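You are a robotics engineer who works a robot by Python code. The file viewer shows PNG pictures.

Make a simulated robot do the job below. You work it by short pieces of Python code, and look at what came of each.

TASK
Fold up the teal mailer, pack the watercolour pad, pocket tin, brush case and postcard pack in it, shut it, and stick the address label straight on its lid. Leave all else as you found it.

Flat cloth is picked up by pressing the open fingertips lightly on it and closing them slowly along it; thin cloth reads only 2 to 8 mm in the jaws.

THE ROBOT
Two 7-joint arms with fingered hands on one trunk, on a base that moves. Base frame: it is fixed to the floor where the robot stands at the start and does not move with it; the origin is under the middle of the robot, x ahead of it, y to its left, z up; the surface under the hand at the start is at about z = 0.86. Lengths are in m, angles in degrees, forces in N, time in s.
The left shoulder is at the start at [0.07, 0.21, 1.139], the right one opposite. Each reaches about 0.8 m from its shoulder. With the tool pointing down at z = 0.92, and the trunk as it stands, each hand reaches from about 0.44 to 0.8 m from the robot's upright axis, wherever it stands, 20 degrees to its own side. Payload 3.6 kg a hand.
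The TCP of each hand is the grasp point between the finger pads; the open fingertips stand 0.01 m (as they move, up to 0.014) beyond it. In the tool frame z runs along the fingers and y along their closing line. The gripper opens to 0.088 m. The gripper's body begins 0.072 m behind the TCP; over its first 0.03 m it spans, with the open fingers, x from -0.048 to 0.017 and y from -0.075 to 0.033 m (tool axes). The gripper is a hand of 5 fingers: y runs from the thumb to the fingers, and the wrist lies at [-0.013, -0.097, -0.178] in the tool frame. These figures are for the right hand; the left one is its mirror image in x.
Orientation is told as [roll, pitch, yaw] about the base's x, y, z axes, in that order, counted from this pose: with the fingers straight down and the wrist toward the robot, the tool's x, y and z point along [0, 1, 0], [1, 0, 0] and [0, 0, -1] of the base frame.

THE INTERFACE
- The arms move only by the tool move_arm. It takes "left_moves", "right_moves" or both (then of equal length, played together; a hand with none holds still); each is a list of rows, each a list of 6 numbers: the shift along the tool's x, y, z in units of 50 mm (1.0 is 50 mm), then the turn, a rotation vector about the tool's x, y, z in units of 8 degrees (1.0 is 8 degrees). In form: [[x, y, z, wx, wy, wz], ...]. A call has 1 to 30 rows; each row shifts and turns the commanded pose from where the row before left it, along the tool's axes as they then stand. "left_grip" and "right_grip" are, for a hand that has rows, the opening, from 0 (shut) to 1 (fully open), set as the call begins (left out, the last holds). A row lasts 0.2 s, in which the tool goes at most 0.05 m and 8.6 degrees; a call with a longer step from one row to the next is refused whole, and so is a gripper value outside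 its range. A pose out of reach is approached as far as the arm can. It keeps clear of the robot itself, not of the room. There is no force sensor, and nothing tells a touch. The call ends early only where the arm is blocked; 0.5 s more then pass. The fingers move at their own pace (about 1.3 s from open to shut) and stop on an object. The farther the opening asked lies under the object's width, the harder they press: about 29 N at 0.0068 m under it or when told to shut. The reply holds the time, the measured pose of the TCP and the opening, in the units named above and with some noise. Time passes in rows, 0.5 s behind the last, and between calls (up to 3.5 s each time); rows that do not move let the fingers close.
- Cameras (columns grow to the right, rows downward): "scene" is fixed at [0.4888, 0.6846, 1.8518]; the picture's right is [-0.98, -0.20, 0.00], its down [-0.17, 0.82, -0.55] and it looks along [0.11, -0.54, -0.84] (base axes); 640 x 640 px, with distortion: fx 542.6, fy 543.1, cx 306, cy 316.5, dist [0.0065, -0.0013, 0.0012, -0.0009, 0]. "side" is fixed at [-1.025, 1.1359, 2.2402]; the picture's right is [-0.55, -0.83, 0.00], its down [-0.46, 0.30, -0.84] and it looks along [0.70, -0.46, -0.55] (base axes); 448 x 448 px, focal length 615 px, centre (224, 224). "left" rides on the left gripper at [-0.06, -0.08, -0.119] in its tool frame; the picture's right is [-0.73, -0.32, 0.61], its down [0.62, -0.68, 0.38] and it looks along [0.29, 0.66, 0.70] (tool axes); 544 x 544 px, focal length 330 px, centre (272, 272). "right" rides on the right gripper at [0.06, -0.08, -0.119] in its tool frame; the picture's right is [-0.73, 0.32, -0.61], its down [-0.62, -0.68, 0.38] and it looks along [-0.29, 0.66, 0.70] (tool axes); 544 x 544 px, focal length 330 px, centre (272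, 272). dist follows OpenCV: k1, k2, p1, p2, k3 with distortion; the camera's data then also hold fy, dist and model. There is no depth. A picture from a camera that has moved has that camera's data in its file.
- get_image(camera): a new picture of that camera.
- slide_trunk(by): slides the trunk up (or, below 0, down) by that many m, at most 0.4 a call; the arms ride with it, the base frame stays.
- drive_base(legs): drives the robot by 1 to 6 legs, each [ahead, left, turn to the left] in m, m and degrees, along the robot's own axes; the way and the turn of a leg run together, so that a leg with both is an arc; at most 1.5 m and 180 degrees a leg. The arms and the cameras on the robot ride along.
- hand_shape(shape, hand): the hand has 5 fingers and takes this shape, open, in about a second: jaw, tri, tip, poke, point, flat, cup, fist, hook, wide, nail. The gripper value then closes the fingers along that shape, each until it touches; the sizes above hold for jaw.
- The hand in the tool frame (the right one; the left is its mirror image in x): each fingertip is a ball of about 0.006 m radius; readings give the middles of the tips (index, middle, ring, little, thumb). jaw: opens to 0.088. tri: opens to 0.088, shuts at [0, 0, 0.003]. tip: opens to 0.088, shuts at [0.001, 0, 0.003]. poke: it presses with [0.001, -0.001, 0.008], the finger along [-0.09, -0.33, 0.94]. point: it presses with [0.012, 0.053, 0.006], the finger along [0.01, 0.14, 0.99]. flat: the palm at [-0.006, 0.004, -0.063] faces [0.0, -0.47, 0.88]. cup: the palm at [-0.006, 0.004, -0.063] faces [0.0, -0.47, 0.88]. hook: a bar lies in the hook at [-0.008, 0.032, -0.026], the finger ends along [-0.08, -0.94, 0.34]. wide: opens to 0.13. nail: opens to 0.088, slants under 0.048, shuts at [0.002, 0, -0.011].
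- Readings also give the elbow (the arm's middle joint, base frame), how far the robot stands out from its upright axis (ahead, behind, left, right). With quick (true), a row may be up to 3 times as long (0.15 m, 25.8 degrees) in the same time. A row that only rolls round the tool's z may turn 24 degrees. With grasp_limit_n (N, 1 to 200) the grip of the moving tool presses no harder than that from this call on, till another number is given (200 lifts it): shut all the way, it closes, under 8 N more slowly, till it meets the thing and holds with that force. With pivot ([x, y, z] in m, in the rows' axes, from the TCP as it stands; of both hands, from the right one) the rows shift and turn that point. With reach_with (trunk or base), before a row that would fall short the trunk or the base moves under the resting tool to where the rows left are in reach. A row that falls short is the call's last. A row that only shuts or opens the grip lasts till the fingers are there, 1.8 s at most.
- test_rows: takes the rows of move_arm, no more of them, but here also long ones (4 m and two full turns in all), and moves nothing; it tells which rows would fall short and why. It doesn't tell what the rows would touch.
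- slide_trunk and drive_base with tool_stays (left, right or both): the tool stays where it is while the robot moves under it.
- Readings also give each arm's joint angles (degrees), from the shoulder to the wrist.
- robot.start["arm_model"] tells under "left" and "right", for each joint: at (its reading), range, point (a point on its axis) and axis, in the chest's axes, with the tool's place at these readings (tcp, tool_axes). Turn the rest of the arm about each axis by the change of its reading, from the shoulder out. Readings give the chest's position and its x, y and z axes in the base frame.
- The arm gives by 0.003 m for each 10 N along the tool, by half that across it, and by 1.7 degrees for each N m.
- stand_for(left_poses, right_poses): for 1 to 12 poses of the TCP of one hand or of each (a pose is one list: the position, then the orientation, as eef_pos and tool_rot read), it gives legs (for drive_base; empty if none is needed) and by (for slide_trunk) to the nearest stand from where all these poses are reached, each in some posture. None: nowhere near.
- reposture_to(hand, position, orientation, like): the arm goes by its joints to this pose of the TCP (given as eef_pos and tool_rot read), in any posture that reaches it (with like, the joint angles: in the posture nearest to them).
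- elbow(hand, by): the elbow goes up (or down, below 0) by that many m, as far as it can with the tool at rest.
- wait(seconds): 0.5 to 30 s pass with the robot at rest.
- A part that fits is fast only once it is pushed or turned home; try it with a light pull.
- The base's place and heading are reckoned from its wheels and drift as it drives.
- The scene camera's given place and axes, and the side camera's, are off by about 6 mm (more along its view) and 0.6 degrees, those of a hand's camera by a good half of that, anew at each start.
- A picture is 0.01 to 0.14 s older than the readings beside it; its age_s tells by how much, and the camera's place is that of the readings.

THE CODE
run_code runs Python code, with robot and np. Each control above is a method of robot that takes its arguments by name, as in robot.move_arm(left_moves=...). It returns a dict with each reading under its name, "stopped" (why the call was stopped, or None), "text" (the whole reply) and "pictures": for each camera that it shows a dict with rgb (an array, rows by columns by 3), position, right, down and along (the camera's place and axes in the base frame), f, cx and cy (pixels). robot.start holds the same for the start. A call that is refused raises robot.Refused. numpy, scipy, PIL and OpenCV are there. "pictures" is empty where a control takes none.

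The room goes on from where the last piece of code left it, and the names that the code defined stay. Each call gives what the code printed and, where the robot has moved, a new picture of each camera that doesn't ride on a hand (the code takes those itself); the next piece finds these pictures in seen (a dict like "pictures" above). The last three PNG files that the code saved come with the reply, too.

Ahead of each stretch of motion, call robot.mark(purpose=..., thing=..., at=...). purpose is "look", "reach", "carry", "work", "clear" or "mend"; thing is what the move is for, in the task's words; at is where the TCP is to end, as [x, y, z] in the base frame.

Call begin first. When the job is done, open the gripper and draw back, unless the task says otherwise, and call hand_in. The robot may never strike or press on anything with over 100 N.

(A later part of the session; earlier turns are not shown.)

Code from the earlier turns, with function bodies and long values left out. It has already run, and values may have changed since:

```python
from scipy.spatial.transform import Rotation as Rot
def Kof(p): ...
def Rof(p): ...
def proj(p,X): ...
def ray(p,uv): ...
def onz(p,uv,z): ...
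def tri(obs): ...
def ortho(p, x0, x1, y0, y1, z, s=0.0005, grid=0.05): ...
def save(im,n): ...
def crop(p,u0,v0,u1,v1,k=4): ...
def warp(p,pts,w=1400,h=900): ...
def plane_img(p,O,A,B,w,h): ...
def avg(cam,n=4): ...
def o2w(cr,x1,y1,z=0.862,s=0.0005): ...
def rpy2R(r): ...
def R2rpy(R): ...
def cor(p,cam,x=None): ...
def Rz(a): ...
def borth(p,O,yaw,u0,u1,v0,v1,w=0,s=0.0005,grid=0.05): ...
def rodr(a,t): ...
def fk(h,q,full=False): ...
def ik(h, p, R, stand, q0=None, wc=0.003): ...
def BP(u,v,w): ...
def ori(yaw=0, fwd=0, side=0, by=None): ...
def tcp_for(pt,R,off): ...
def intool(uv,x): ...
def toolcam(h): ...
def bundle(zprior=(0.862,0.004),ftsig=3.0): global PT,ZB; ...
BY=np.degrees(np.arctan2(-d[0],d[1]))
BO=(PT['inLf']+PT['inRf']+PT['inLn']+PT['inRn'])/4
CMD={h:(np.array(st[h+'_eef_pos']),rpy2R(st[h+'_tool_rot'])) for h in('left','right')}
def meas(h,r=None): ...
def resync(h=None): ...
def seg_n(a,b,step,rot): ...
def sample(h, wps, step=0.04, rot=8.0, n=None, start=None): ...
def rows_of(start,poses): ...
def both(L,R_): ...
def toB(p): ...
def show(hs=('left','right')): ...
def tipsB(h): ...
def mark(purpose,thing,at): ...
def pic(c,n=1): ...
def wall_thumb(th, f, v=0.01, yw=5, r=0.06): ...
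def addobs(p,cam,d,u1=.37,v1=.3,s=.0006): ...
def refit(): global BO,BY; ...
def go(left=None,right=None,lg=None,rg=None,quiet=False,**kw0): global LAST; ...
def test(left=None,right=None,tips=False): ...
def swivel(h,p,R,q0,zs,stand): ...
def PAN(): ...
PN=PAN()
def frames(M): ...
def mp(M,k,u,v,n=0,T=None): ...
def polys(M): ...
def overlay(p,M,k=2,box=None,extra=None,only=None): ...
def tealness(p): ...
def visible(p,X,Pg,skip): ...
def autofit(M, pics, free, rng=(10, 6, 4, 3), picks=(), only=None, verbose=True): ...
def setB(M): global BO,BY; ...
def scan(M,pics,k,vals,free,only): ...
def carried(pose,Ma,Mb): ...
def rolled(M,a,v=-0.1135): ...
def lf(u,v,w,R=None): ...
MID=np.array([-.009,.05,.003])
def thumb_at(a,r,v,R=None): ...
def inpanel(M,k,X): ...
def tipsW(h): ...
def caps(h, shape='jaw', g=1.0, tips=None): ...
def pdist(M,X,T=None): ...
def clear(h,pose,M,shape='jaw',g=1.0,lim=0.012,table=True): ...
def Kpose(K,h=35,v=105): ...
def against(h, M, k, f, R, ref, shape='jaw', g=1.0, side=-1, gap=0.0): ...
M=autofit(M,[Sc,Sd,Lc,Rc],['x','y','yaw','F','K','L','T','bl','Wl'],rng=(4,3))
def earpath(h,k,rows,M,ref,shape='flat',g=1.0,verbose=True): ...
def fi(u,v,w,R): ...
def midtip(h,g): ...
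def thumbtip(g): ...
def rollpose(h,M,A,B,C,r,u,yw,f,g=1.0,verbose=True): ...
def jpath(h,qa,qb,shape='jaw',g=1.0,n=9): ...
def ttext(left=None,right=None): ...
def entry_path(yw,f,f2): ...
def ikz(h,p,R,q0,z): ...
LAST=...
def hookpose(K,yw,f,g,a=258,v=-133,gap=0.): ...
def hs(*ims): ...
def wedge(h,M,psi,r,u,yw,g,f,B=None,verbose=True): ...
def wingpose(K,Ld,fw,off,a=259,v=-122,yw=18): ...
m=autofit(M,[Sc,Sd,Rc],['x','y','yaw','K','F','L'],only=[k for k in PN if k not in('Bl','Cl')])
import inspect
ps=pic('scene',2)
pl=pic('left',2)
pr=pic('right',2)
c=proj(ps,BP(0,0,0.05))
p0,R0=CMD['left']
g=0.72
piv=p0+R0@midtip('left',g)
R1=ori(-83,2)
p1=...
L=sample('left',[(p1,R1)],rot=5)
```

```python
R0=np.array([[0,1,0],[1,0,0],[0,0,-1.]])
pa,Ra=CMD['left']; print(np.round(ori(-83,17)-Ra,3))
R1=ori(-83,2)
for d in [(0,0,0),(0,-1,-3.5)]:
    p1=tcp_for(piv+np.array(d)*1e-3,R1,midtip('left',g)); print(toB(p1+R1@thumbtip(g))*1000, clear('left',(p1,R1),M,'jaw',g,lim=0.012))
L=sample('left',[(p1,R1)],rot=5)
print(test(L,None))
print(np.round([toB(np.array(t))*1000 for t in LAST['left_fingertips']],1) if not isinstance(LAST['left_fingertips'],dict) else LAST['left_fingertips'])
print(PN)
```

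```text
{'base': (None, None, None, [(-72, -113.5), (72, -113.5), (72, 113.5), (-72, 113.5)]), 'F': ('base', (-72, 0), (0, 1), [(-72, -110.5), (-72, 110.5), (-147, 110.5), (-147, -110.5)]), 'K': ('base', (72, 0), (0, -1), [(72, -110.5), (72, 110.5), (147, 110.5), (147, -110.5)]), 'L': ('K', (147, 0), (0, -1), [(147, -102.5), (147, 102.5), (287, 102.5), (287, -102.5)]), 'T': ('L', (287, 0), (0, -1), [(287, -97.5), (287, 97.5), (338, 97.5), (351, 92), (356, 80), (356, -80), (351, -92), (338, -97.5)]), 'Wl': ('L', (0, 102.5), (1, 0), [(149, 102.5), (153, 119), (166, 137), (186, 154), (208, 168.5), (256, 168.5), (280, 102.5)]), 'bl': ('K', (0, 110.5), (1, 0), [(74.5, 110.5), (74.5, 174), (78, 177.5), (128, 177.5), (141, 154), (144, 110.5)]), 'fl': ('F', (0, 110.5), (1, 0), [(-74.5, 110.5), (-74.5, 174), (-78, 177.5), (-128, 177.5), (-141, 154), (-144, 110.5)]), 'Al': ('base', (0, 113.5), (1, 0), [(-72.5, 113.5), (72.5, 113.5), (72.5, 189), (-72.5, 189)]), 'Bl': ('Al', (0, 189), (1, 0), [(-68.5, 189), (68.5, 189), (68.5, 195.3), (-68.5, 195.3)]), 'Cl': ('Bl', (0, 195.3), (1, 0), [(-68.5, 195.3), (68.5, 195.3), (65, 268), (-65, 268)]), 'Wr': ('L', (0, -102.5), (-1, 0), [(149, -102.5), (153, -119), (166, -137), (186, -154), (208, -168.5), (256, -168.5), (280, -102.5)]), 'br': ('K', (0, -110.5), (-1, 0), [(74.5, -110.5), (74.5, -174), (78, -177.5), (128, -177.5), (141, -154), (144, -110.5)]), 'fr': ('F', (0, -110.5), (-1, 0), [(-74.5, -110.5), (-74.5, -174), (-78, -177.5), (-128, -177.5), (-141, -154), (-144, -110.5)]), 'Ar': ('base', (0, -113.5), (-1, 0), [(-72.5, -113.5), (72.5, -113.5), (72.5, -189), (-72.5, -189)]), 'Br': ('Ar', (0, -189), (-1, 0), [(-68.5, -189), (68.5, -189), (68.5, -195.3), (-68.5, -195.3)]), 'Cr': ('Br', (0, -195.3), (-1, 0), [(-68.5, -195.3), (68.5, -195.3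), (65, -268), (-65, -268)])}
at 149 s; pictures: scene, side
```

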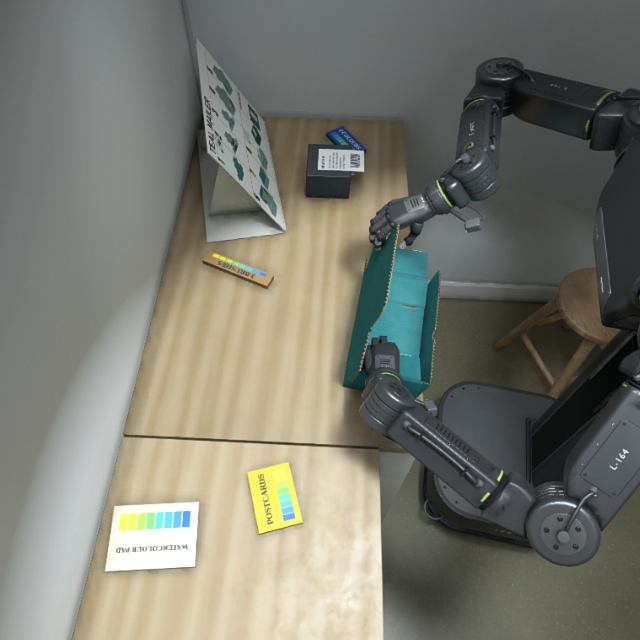

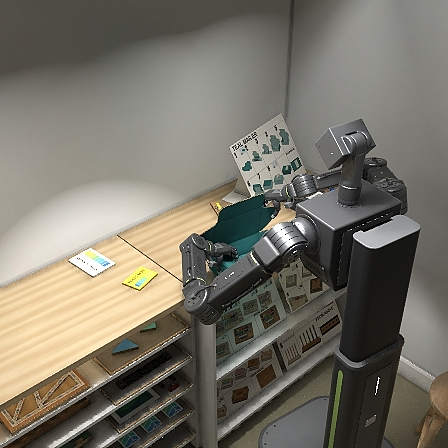

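```python
pa,Ra=CMD['left']; print(np.round(ori(-83,17)-Ra,3))
R1=ori(-83,2)
for d in [(0,0,0),(0,-1,-3.5)]:
    p1=tcp_for(piv+np.array(d)*1e-3,R1,midtip('left',g)); print(toB(p1+R1@thumbtip(g))*1000, clear('left',(p1,R1),M,'jaw',g,lim=0.012))
L=sample('left',[(p1,R1)],rot=5)
print(test(L,None)); print(np.round(tipsB('left')*1000,1)); print(np.round(tipsB('right')*1000,1))
```

```text
[[ 0.  0.  0.]
 [ 0. -0. -0.]
 [ 0.  0.  0.]]
[ -8.1516216  117.48351311  51.79932486] L:palm 8, Wl:wrist 3, bl:thumb 8, fl:thumb 1, Al:thumb -3, Bl:thumb -3, Cl:middle -3
[ -8.15753944 116.48353062  48.29932486] L:palm 9, Wl:wrist 4, bl:thumb 7, fl:thumb 0, Al:thumb -4, Bl:thumb -4, Cl:middle -5
True
[[ -4.5  43.2  52.2]
 [ 10.5  45.4  51.6]
 [ 23.6  46.2  55.8]
 [ 36.1  50.9  66.7]
 [ -7.7 118.9  29.8]]
[[  50.4 -100.2  184.5]
 [  55.5 -112.8  183.2]
 [  59.4 -125.5  186.8]
 [  63.3 -138.5  197.1]
 [   4.7 -123.   172.2]]
at 149 s; pictures: scene, side
```

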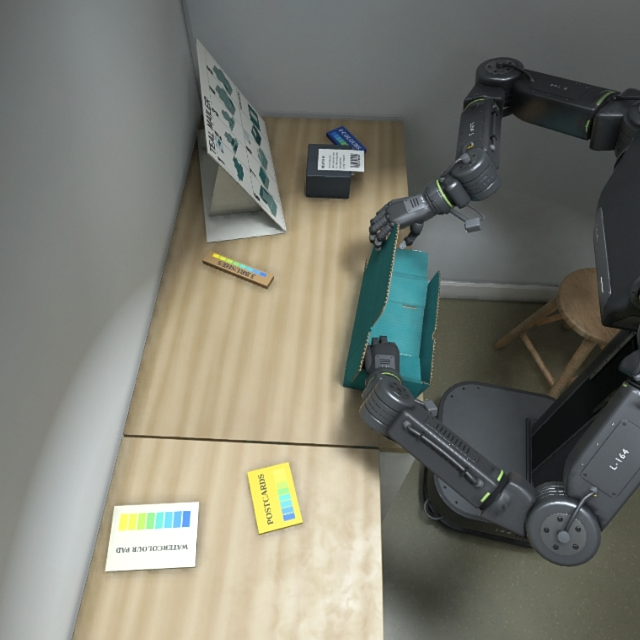

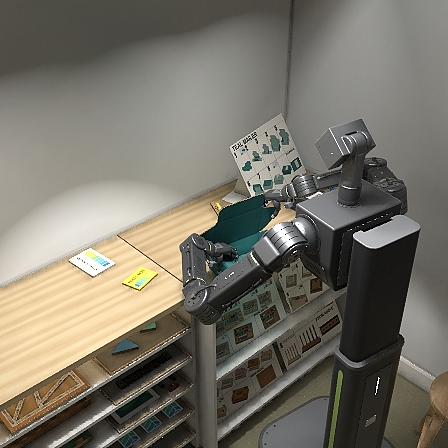

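```python
g=0.68; R1=ori(-83,5)
p1=tcp_for(BP(0.010,0.044,0.0495),R1,midtip('left',g)); print(toB(p1+R1@thumbtip(g))*1000, clear('left',(p1,R1),M,'jaw',g,lim=0.012))
L=sample('left',[(p1,R1)],rot=4)
if test(L,None):
    mark('work','teal mailer',p1); go(L,None,lg=g); show(); print(np.round(tipsB('left')*1000,1))
    pl=pic('left',2); ps=pic('scene',2)
    m=autofit(M,[ps,pl,pic('right',2)],['x','y','yaw','F','K','L'],only=['base','F','K','L','T','Wl','Wr','fr','br','Ar','Cr'])
    save(overlay(pl,m,2),'b.png')
```

```text
[ -7.7079884  114.37041067  44.56566639] L:palm 11, Wl:wrist 5, bl:thumb 6, fl:thumb -1, Al:thumb -6, Bl:thumb -3, Cl:middle -6
left B [-3.4 78.8 49.1] err mm [-0.1  0.1 -0.2] deg [-0.4  0.  -0.1] w 0.059 q [28, 48, -37, 106, 86, -69, -50]
t 150.4 chest [0.0024, 0.0001, 1.2382] stopped None
left B [-3.4 78.8 49.1] err mm [-0.1  0.1 -0.2] deg [-0.4  0.  -0.1] w 0.059 q [28, 48, -37, 106, 86, -69, -50]
right B [  29.6 -114.1  180.7] err mm [0.3 2.2 0.3] deg [ 0.3 -0.4 -0.3] w 0.0402 q [75, 41, -84, 130, 30, -75, 72]
t 150.4 chest [0.0024, 0.0001, 1.2382] stopped None
[[ -4.6  45.5  49.6]
 [  9.6  44.9  49.1]
 [ 22.6  49.6  52.1]
 [ 35.7  52.9  61.7]
 [ -7.  115.2  43. ]]
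{'x': np.float64(0.4486), 'y': np.float64(0.0749), 'yaw': np.float64(1.6), 'F': np.float64(78.1), 'K': np.float64(90.0), 'L': np.float64(14.1)} n {'base': 24, 'F': 63, 'K': 32, 'L': 36, 'T': 15, 'Wl': 19, 'Wr': 17, 'br': 40, 'Cr': 38, 'fr': 7, 'Ar': 6} med 0.48
at 151 s; pictures: scene, side, b.png
```

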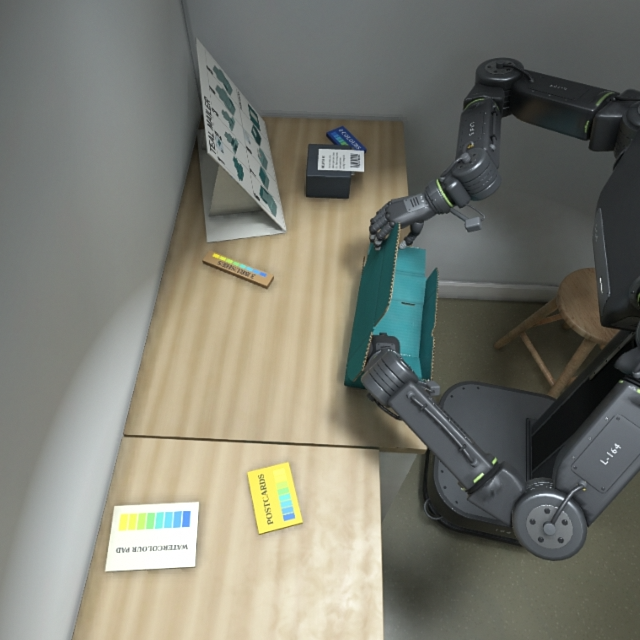

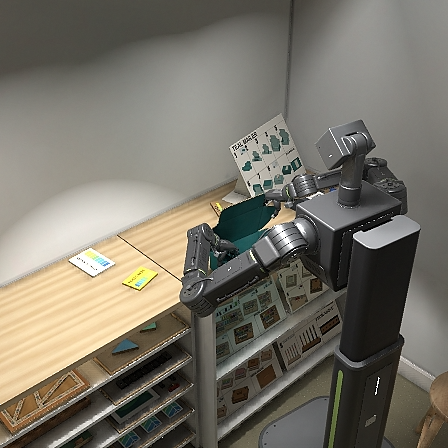

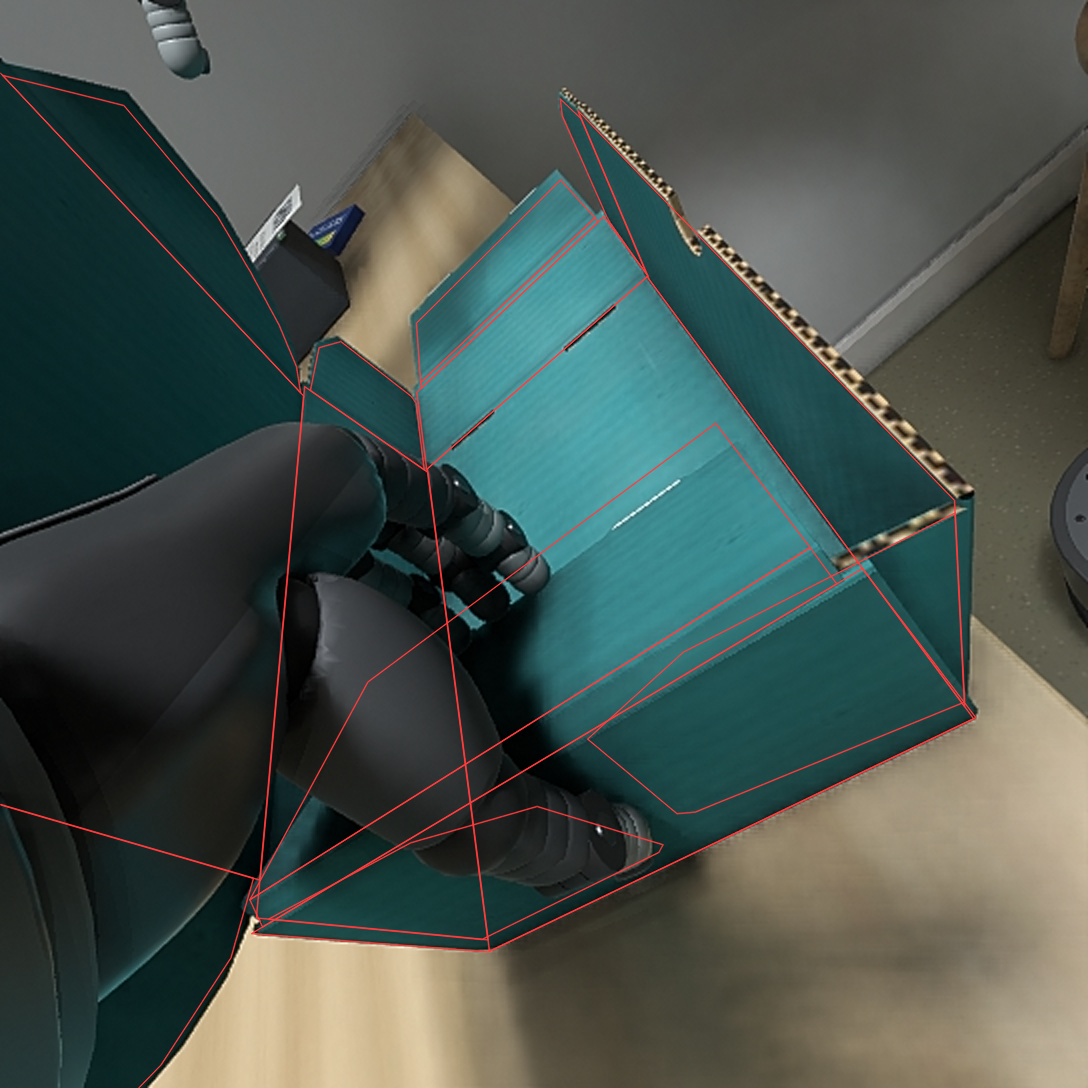

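```python
M.update(m); setB(M)
pa,Ra=CMD['left']; R1=ori(-84,5)
mid=toB(pa+Ra@midtip('left',g)); print(mid*1000)
g=0.65
p1=tcp_for(BP(mid[0],mid[1]+0.0018,mid[2]-0.0045),R1,midtip('left',g)); print(toB(p1+R1@thumbtip(g))*1000)
L=sample('left',[(p1,R1)],n=2)
if test(L,None):
    go(L,None,lg=g,quiet=True); show(); print(np.round(tipsB('left')*1000,1))
    pl=pic('left',2); ps=pic('scene',2)
    m=autofit(M,[ps,pl,pic('right',2)],['x','y','yaw','F','K','L'],only=['base','F','K','L','T','Wl','Wr','fr','br','Ar','Cr'])
    save(crop(pl,272,150,544,422,4),'b.png')
```

```text
[ 9.56543871 48.72236036 49.5       ]
[ -6.63939193 118.60007487  40.2333712 ]
left B [-2.3 82.8 46.7] err mm [ 0.8 -1.3  1.7] deg [-0.3 -0.  -0.5] w 0.0569 q [28, 48, -37, 106, 86, -69, -50]
right B [  25.8 -110.1  180.5] err mm [0.4 1.9 0.1] deg [ 0.3 -0.4 -0.3] w 0.0397 q [75, 41, -84, 130, 30, -75, 72]
t 151.6 chest [0.002, 0.0001, 1.2393] stopped None
[[ -4.2  49.5  47.2]
 [ 10.   48.5  46.7]
 [ 23.1  53.   49.7]
 [ 35.9  57.   58.8]
 [ -5.4 119.6  40.6]]
{'x': np.float64(0.4477), 'y': np.float64(0.0757), 'yaw': np.float64(1.4), 'F': np.float64(78.1), 'K': np.float64(89.5), 'L': np.float64(14.6)} n {'base': 22, 'F': 63, 'K': 34, 'L': 38, 'T': 15, 'Wl': 19, 'Wr': 19, 'br': 40, 'Cr': 37, 'fr': 7, 'Ar': 8} med 0.48
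at 152 s; pictures: scene, side, b.png
```

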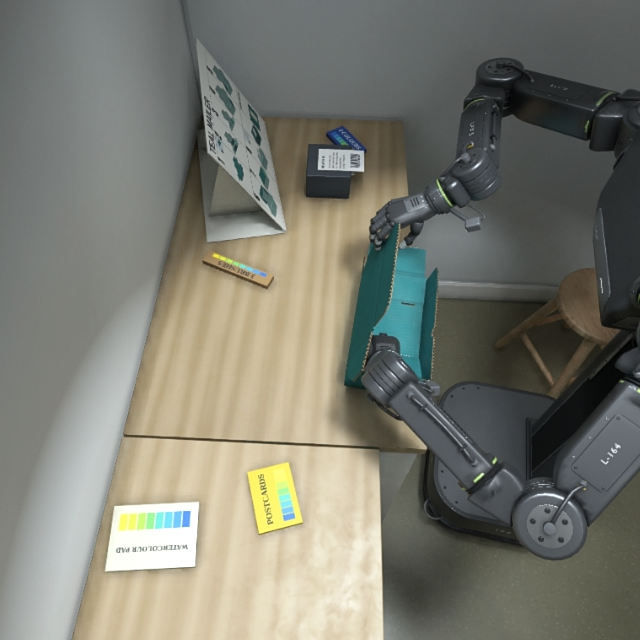

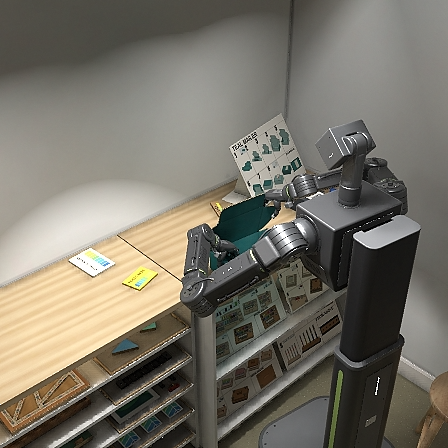

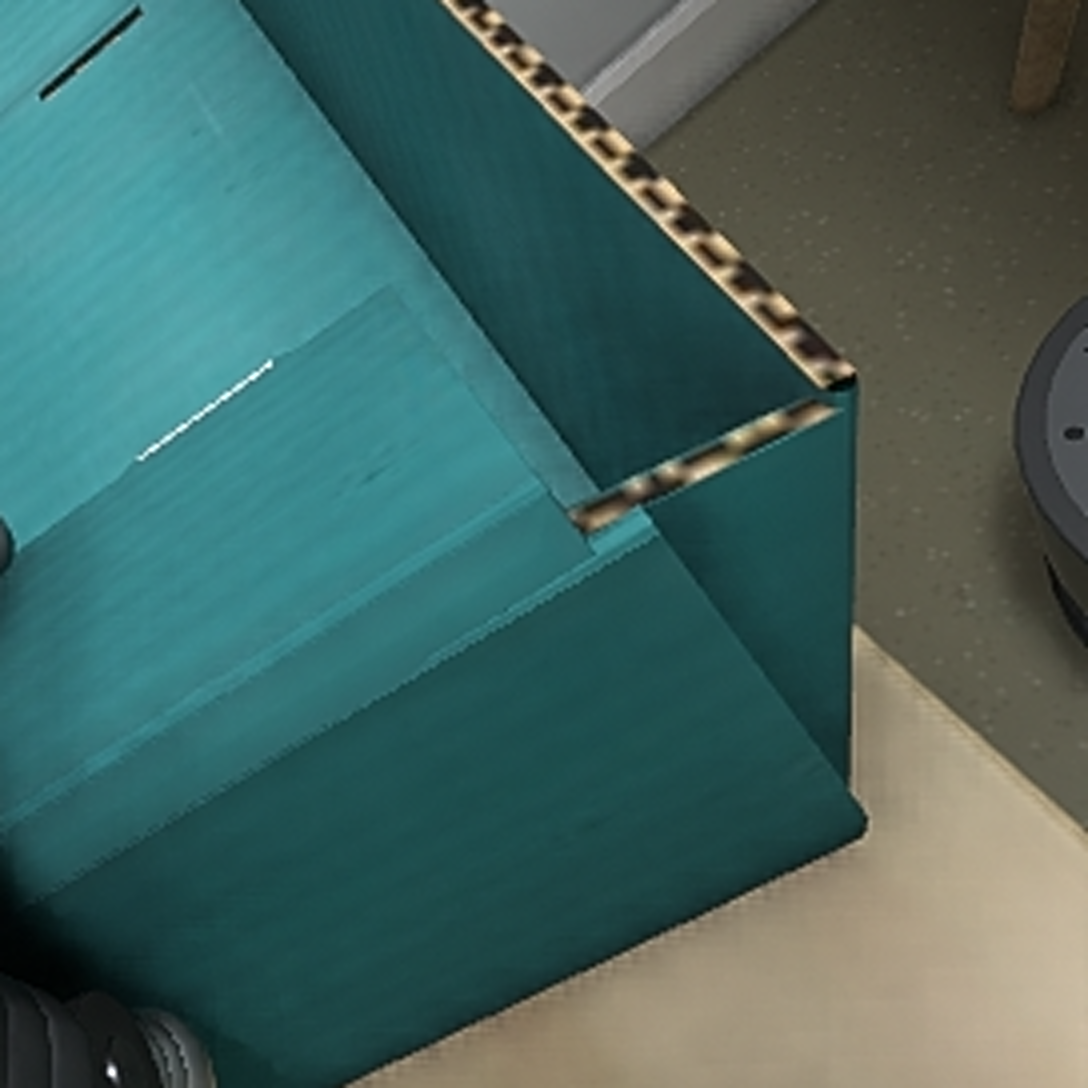

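```python
pa,Ra=CMD['left']
p1=pa+Rz(BY)@np.array([0,-0.0028,-0.0012])
L=sample('left',[(p1,Ra)],n=1)
if test(L,None):
    go(L,None,quiet=True); show(); print(np.round(tipsB('left')*1000,1))
    pl=pic('left',2); ps=pic('scene',2)
    m=autofit(m,[ps,pl,pic('right',2)],['x','y','yaw','F','K','L'],only=['base','F','K','L','T','Wl','Wr','fr','br','Ar','Cr'])
    save(crop(pl,0,150,544,544,2),'b.png')
```

```text
left B [-2.8 81.9 46.8] err mm [0.2 0.6 3. ] deg [-0.5 -0.2 -0.3] w 0.0571 q [28, 48, -37, 106, 85, -69, -50]
right B [  25.7 -109.8  180.5] err mm [0.3 2.2 0.1] deg [ 0.3 -0.5 -0.3] w 0.0403 q [75, 41, -84, 130, 30, -75, 72]
t 152.1 chest [0.0018, 0.0005, 1.2393] stopped None
[[ -4.1  49.5  46.7]
 [  9.2  48.6  48.2]
 [ 22.7  52.2  49.9]
 [ 35.4  56.3  59. ]
 [ -7.1 119.2  40.2]]
{'x': np.float64(0.4482), 'y': np.float64(0.0756), 'yaw': np.float64(1.4), 'F': np.float64(78.8), 'K': np.float64(89.8), 'L': np.float64(14.3)} n {'base': 23, 'F': 63, 'K': 32, 'L': 38, 'T': 17, 'Wl': 19, 'Wr': 18, 'br': 39, 'Cr': 38, 'fr': 7, 'Ar': 8} med 0.48
at 152 s; pictures: scene, side, b.png
```

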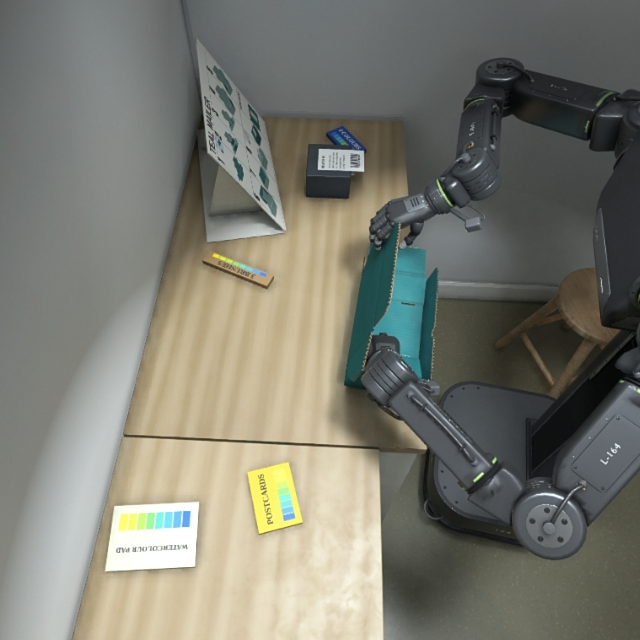

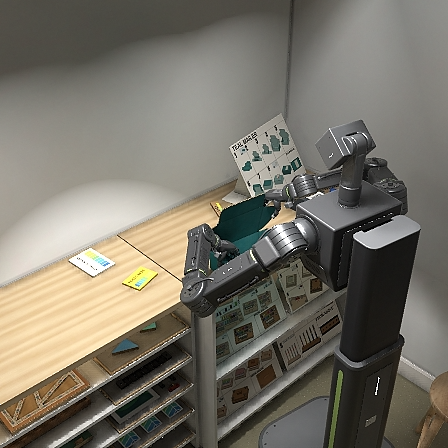

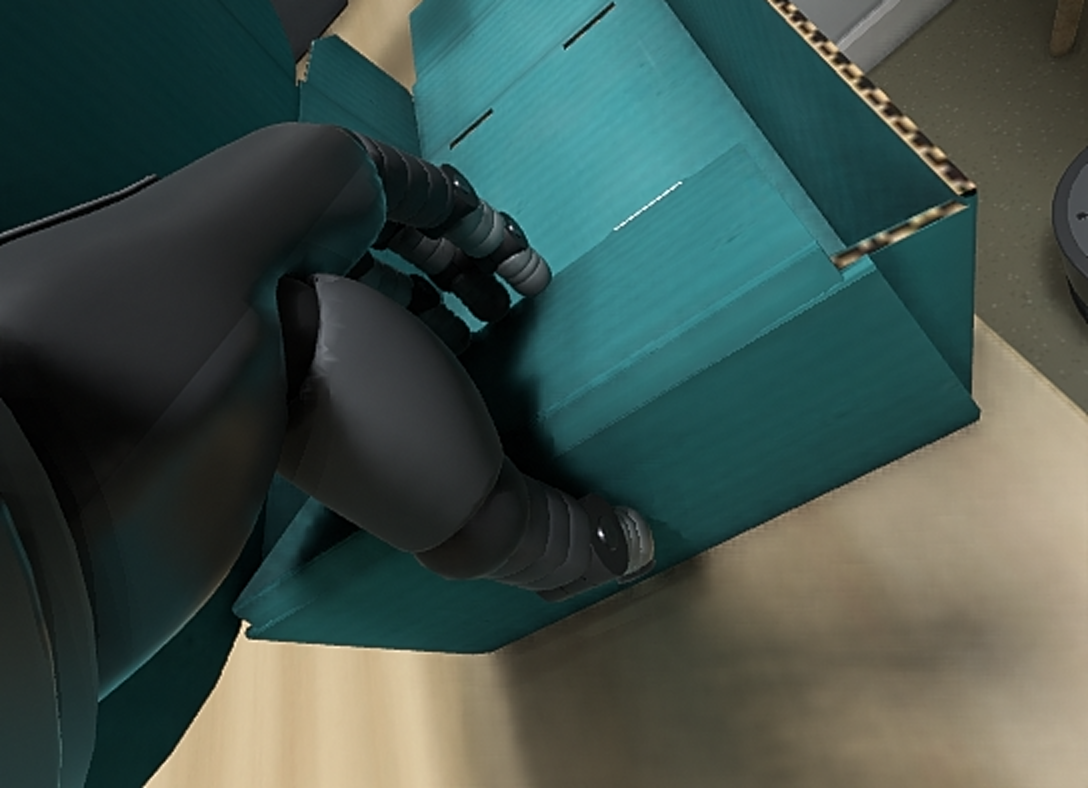

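```python
M.update(m); setB(M)
pa,Ra=CMD['right']; print(R2rpy(Ra), np.round(tipsB('right')*1000))
d=lambda u,v,w: Rz(BY)@np.array([u,v,w])
Rf=ori(20,-1)
pf=tcp_for(BP(-0.024,-0.045,0.0005),Rf,MID); print(toB(pf)*1000, MID)
pab=pf+d(0,-0.02,0.105)
from scipy.spatial.transform import Slerp
def mixR(A,B,t): return Slerp([0,1],Rot.from_matrix([A,B]))(t).as_matrix()
wps=[(pa+d(0.010,-0.004,0),Ra,0.012),(pa+d(0.010,-0.060,0.02),Ra,0.035),(pa+d(-0.03,-0.085,0.02),mixR(Ra,Rf,0.2)),(pa+d(-0.085,-0.04,-0.01),mixR(Ra,Rf,0.65)),(pab,Rf)]
Rr=sample('right',wps)
for KK in (90,78):
  mm_=dict(M);mm_['K']=KK
  print(KK)
  for pz in Rr: print(np.round(toB(pz[0])*1000),clear('right',pz,mm_,'jaw',0.45,lim=0.012))
print(test(None,Rr))
```

```text
[  0.         -14.          21.79152948] [[  49.  -96.  184.]
 [  54. -110.  183.]
 [  58. -123.  187.]
 [  61. -136.  197.]
 [   3. -120.  172.]]
[-74.00645665 -53.62326179   4.37216341] [-0.009  0.05   0.003]
90
[  36. -117.  181.] L:index 7, T:palm 4, Wr:index 6
[  36. -147.  191.] Wr:index 9
[  31. -176.  200.] 
[   0. -195.  200.] 
[ -27. -179.  188.] 
[ -53. -158.  174.] 
[ -63. -131.  154.] 
[ -69. -102.  131.] 
[-74. -74. 109.] 
78
[  36. -117.  181.] Wr:ring 8
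[  36. -147.  191.] 
[  31. -176.  200.] 
[   0. -195.  200.] 
[ -27. -179.  188.] 
[ -53. -158.  174.] 
[ -63. -131.  154.] 
[ -69. -102.  131.] 
[-74. -74. 109.] 
True
at 152 s; pictures: scene, side
```

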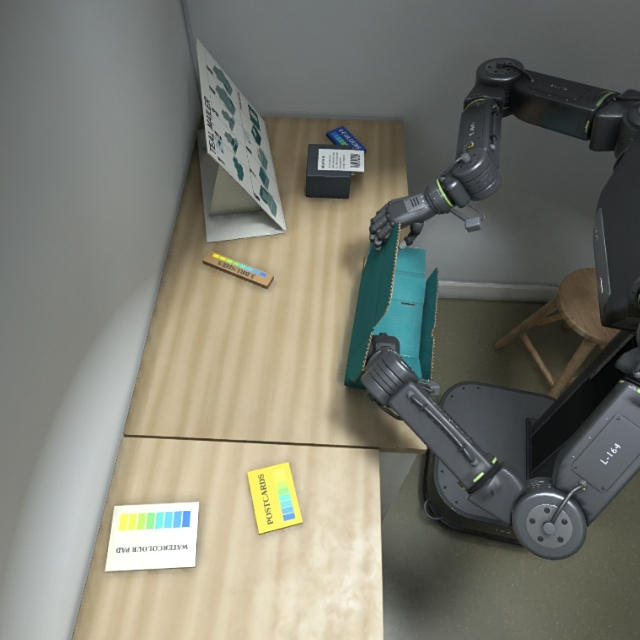

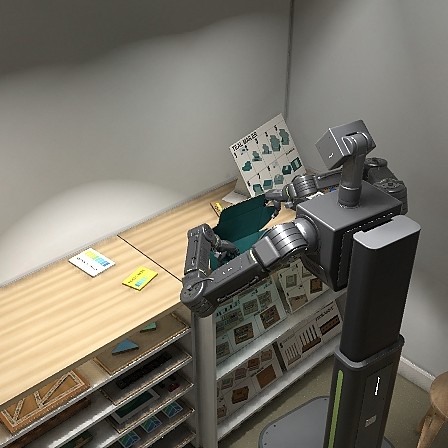

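```python
wps=[(pa+d(0.002,-0.004,0),Ra,0.006),(pa+d(0.000,-0.060,0.02),Ra,0.035),(pa+d(-0.04,-0.09,0.02),mixR(Ra,Rf,0.15)),(pa+d(-0.095,-0.06,-0.01),mixR(Ra,Rf,0.6)),(pab,Rf)]
Rr=sample('right',wps)
bad=[clear('right',pz,M,'jaw',1.0,lim=0.008) for pz in Rr];print(bad)
if test(None,Rr) and not any(bad[2:]):
    mark('reach','teal mailer',pf)
    go(None,Rr,rg=1.0,quiet=True); show()
    pl=pic('left',1); ps=pic('scene',1); pr=pic('right',1)
    m=autofit(M,[ps,pl,pr],['x','y','yaw','F','K','L'],only=['base','F','K','L','T','Wl','Wr','fr','br','Ar','Cr'])
    save(overlay(pl,m,2),'b.png');save(overlay(pr,m,2),'c.png')
```

```text
['T:indexP 7', '', '', '', '', '', '', '', '']
right hand would fall short: row 5, 6 (row 5: joint 4 at its end (1 is at the shoulder); short by 0.013 m and 1.0 degrees; another posture of the arm reaches the last pose; with reach_with the robot looks for a place from which the rows are in reach)
at 152 s; pictures: scene, side
```

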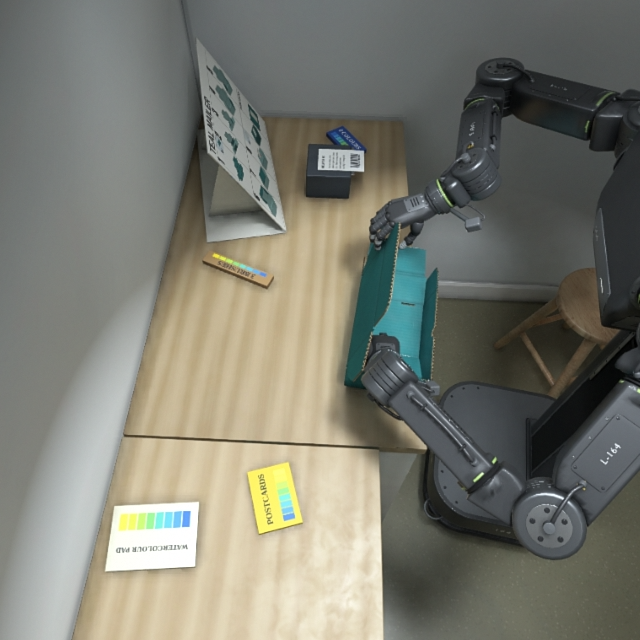

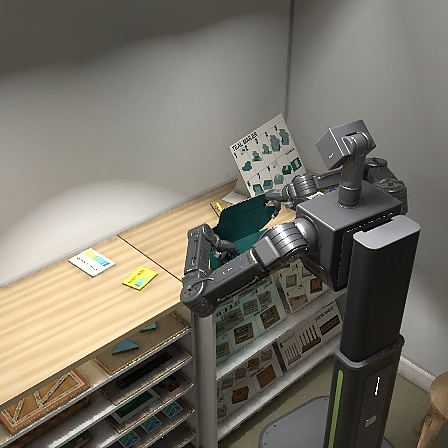

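```python
wps=[(pa+d(0.002,-0.004,0),Ra,0.006),(pa+d(0.000,-0.062,0.012),Ra,0.035),(pa+d(-0.035,-0.092,0.0),mixR(Ra,Rf,0.4)),(pa+d(-0.085,-0.06,-0.04),mixR(Ra,Rf,0.85)),(pab,Rf)]
Rr=sample('right',wps)
bad=[clear('right',pz,M,'jaw',1.0,lim=0.006) for pz in Rr];print(bad)
if not any(bad[2:]) and test(None,Rr):
    mark('reach','teal mailer',pf)
    go(None,Rr,rg=1.0,quiet=True); show()
    pl=pic('left',1); ps=pic('scene',1); pr=pic('right',1)
    m=autofit(M,[ps,pl,pr],['x','y','yaw','F','K','L'],only=['base','F','K','L','T','Wl','Wr','fr','br','Ar','Cr'])
    save(overlay(pl,m,2),'b.png');save(overlay(pr,m,2),'c.png')
```

```text
['T:indexP 6', '', '', '', '', '', '', '', '']
left B [-3.3 80.4 45.5] err mm [-0.5 -0.2  1.7] deg [-0.3 -0.  -0.3] w 0.056 q [28, 48, -38, 106, 86, -68, -50]
right B [-73.8 -71.8 108.2] err mm [ 0.2  1.8 -1.2] deg [-0.2 -0.1 -0. ] w 0.088 q [87, 27, -106, 134, 39, -80, 94]
t 155.3 chest [0.0028, 0.0007, 1.2385] stopped None
{'x': np.float64(0.4451), 'y': np.float64(0.0738), 'yaw': np.float64(1.5), 'F': np.float64(80.6), 'K': np.float64(83.7), 'L': np.float64(16.4)} n {'base': 47, 'F': 88, 'K': 36, 'L': 45, 'Wl': 14, 'Wr': 19, 'br': 23, 'Cr': 54, 'fr': 16, 'Ar': 13} med 0.37
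at 155 s; pictures: scene, side, b.png, c.png
```

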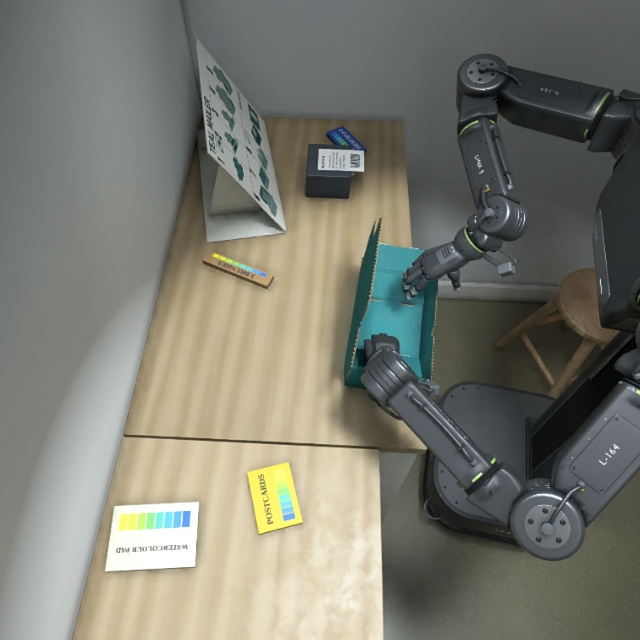

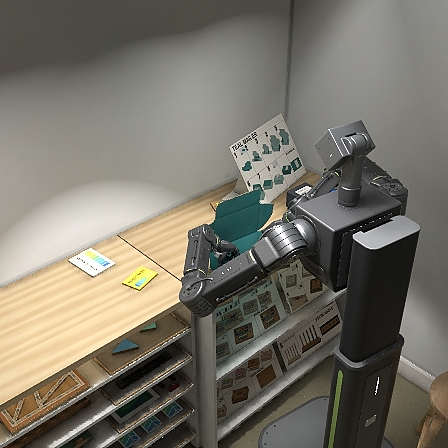

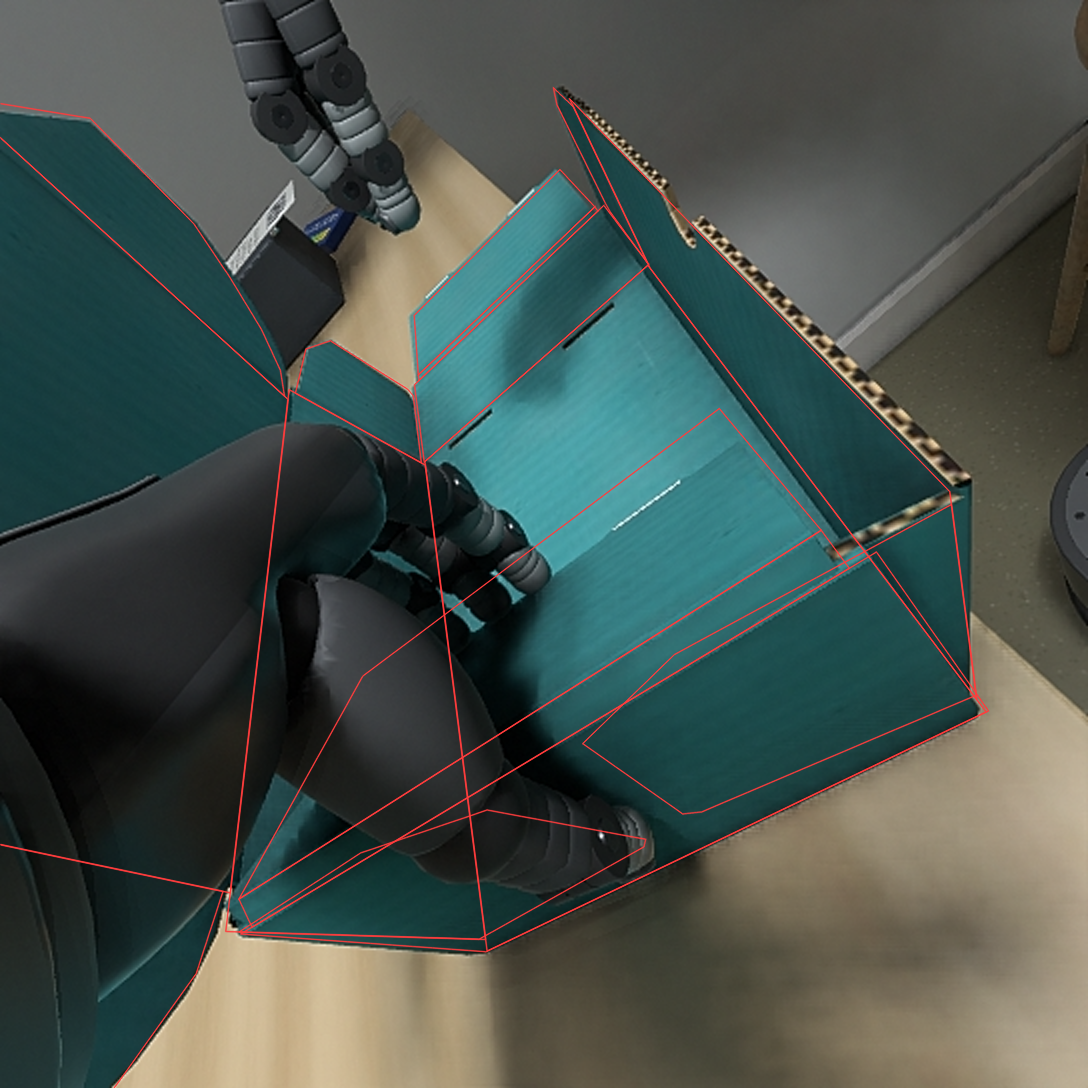

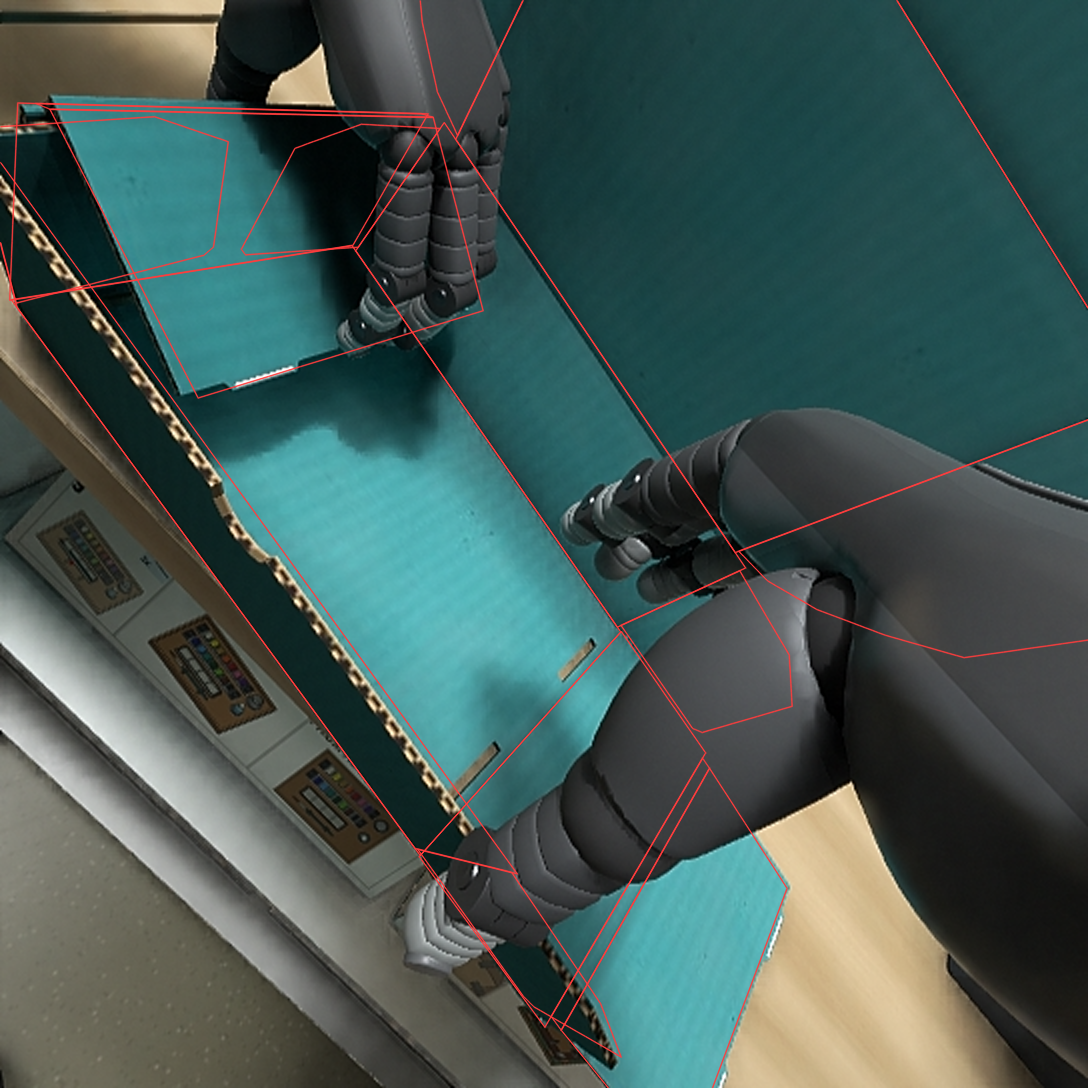

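```python
M.update(m); setB(M)
M['Bl']=55;M['Cl']=69
Rf=ori(12,2)
for g in (1.0,0.75,0.6):
  for um in (-0.024,-0.015,-0.008,0.0):
    pf=tcp_for(BP(um,-0.045,0.0045),Rf,midtip('right',g))
    mm_=dict(M);mm_['F']=89
    print(g,um,np.round(toB(pf)*1000),clear('right',(pf,Rf),mm_,'jaw',g,lim=0.012))
print(toB(np.array([0.44,0,ZB])), BO)
pr=pic('right',2); save(crop(pr,0,30,272,230,4),'c.png')
ps=pic('scene',2);m=autofit(M,[ps,pic('left',2),pr],['x','y','yaw','F','K','L'],only=['base','F','K','L','T','Wl','Wr','fr','br','Ar','Cr'])
```

```text
1.0 -0.024 [-75. -47.   6.] base:middle -2, F:palm -5, table:thumb -1
1.0 -0.015 [-66. -47.   6.] base:middle -2, F:palm -0, table:thumb -1
1.0 -0.008 [-59. -47.   6.] base:middle -2, F:palm 3, table:thumb -1
1.0 0.0 [-51. -47.   6.] base:middle -2, F:thenar 2, table:thumb -1
0.75 -0.024 [-64. -44.   6.] base:middle -2, F:palm 1, table:thumb -1
0.75 -0.015 [-55. -44.   6.] base:middle -2, F:thenar 5, table:thumb -1
0.75 -0.008 [-48. -44.   6.] base:middle -2, F:thenar -2, table:thumb -1
0.75 0.0 [-40. -44.   6.] base:middle -2, F:thenar -9, table:thumb -1
0.6 -0.024 [-58. -43.   6.] base:middle -2, F:palm 5, table:thumb -0
0.6 -0.015 [-49. -43.   6.] base:middle -2, F:thenar -2, table:thumb -0
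0.6 -0.008 [-42. -43.   6.] base:thumb -3, F:thenar -8, table:thumb -0
0.6 0.0 [-34. -43.   6.] base:thumb -3, F:thenar -13, table:thumb -0
[-0.00706291 -0.07361905  0.        ] [0.44510269 0.07378083 0.86368133]
{'x': np.float64(0.4451), 'y': np.float64(0.0738), 'yaw': np.float64(1.5), 'F': np.float64(80.5), 'K': np.float64(84.0), 'L': np.float64(7.2)} n {'base': 45, 'F': 87, 'K': 37, 'L': 50, 'T': 28, 'Wl': 28, 'Wr': 13, 'Cr': 59, 'br': 13, 'fr': 15, 'Ar': 13} med 0.47
at 155 s; pictures: c.png
```

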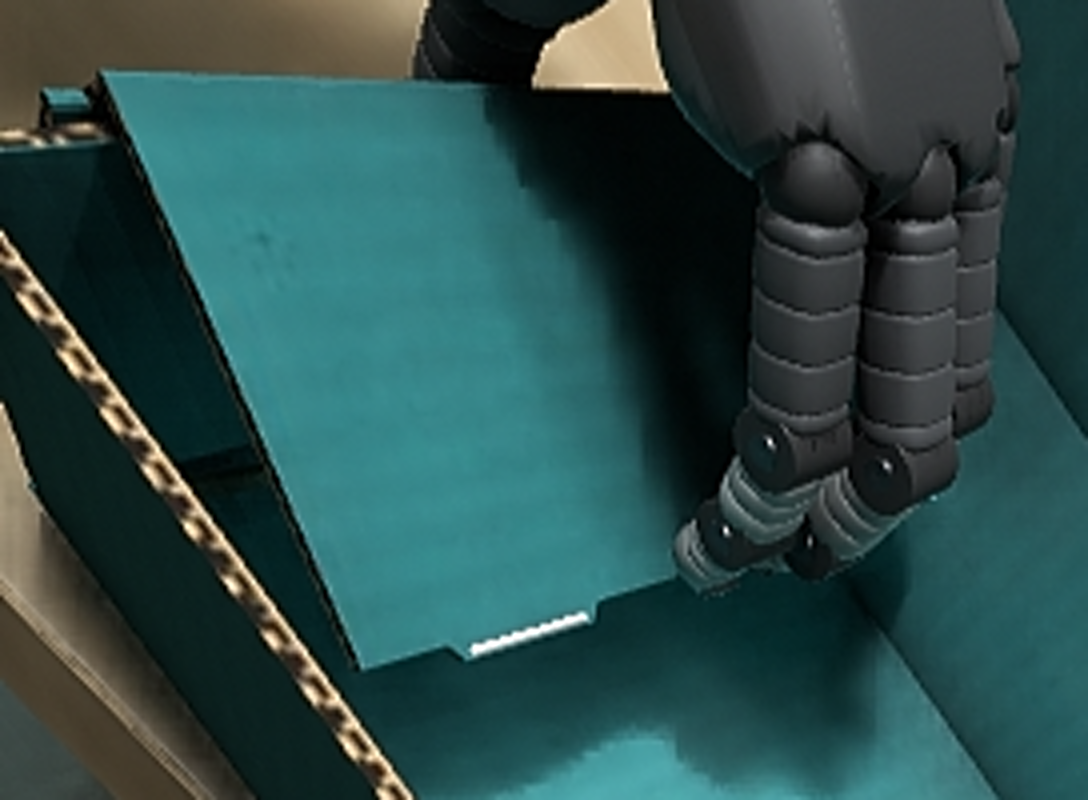

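```python
M.update(m); setB(M)
g=0.75
pf=tcp_for(BP(-0.014,-0.045,0.002),Rf,midtip('right',g))
wps=[(pf+d(-0.014,-0.004,0.055),Rf),(pf+d(-0.008,0,0.018),Rf,0.03),(pf,Rf,0.012)]
Rr=sample('right',wps)
print([clear('right',pz,M,'jaw',g,lim=0.004) for pz in Rr])
if test(None,Rr):
    mark('work','teal mailer',pf)
    go(None,Rr,rg=g,quiet=True); show()
    pl=pic('left',1); ps=pic('scene',1); pr=pic('right',1)
    m=dict(M);m['F']=86
    m=autofit(m,[ps,pl,pr],['x','y','yaw','F','K','L'],only=['base','F','K','L','T','Wl','Wr','fr','br','Ar','Cr'])
    save(overlay(pl,m,2),'b.png');save(crop(pr,0,0,544,544,2),'c.png')
```

```text
['', '', '', 'F:thenar 0', 'base:middle -4, F:thenar -7, table:thumb -3']
left B [-0.4 81.9 44.6] err mm [-0.7 -0.4  0.8] deg [-0.3  0.2 -0.2] w 0.0598 q [28, 48, -38, 105, 85, -68, -50]
right B [-54.9 -43.9   5. ] err mm [-0.8  0.5  1.4] deg [ 0.1 -0.9  0.4] w 0.0629 q [82, 13, -123, 118, 24, -76, 114]
t 157.0 chest [0.0009, 0.0022, 1.2385] stopped None
{'x': np.float64(0.4549), 'y': np.float64(0.0732), 'yaw': np.float64(5.7), 'F': np.float64(79.7), 'K': np.float64(80.6), 'L': np.float64(8.9)} n {'base': 36, 'F': 54, 'K': 30, 'L': 37, 'T': 29, 'Wl': 8, 'Wr': 16, 'br': 18, 'Cr': 37, 'Ar': 11, 'fr': 9} med 0.51
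at 157 s; pictures: scene, side, b.png, c.png
```

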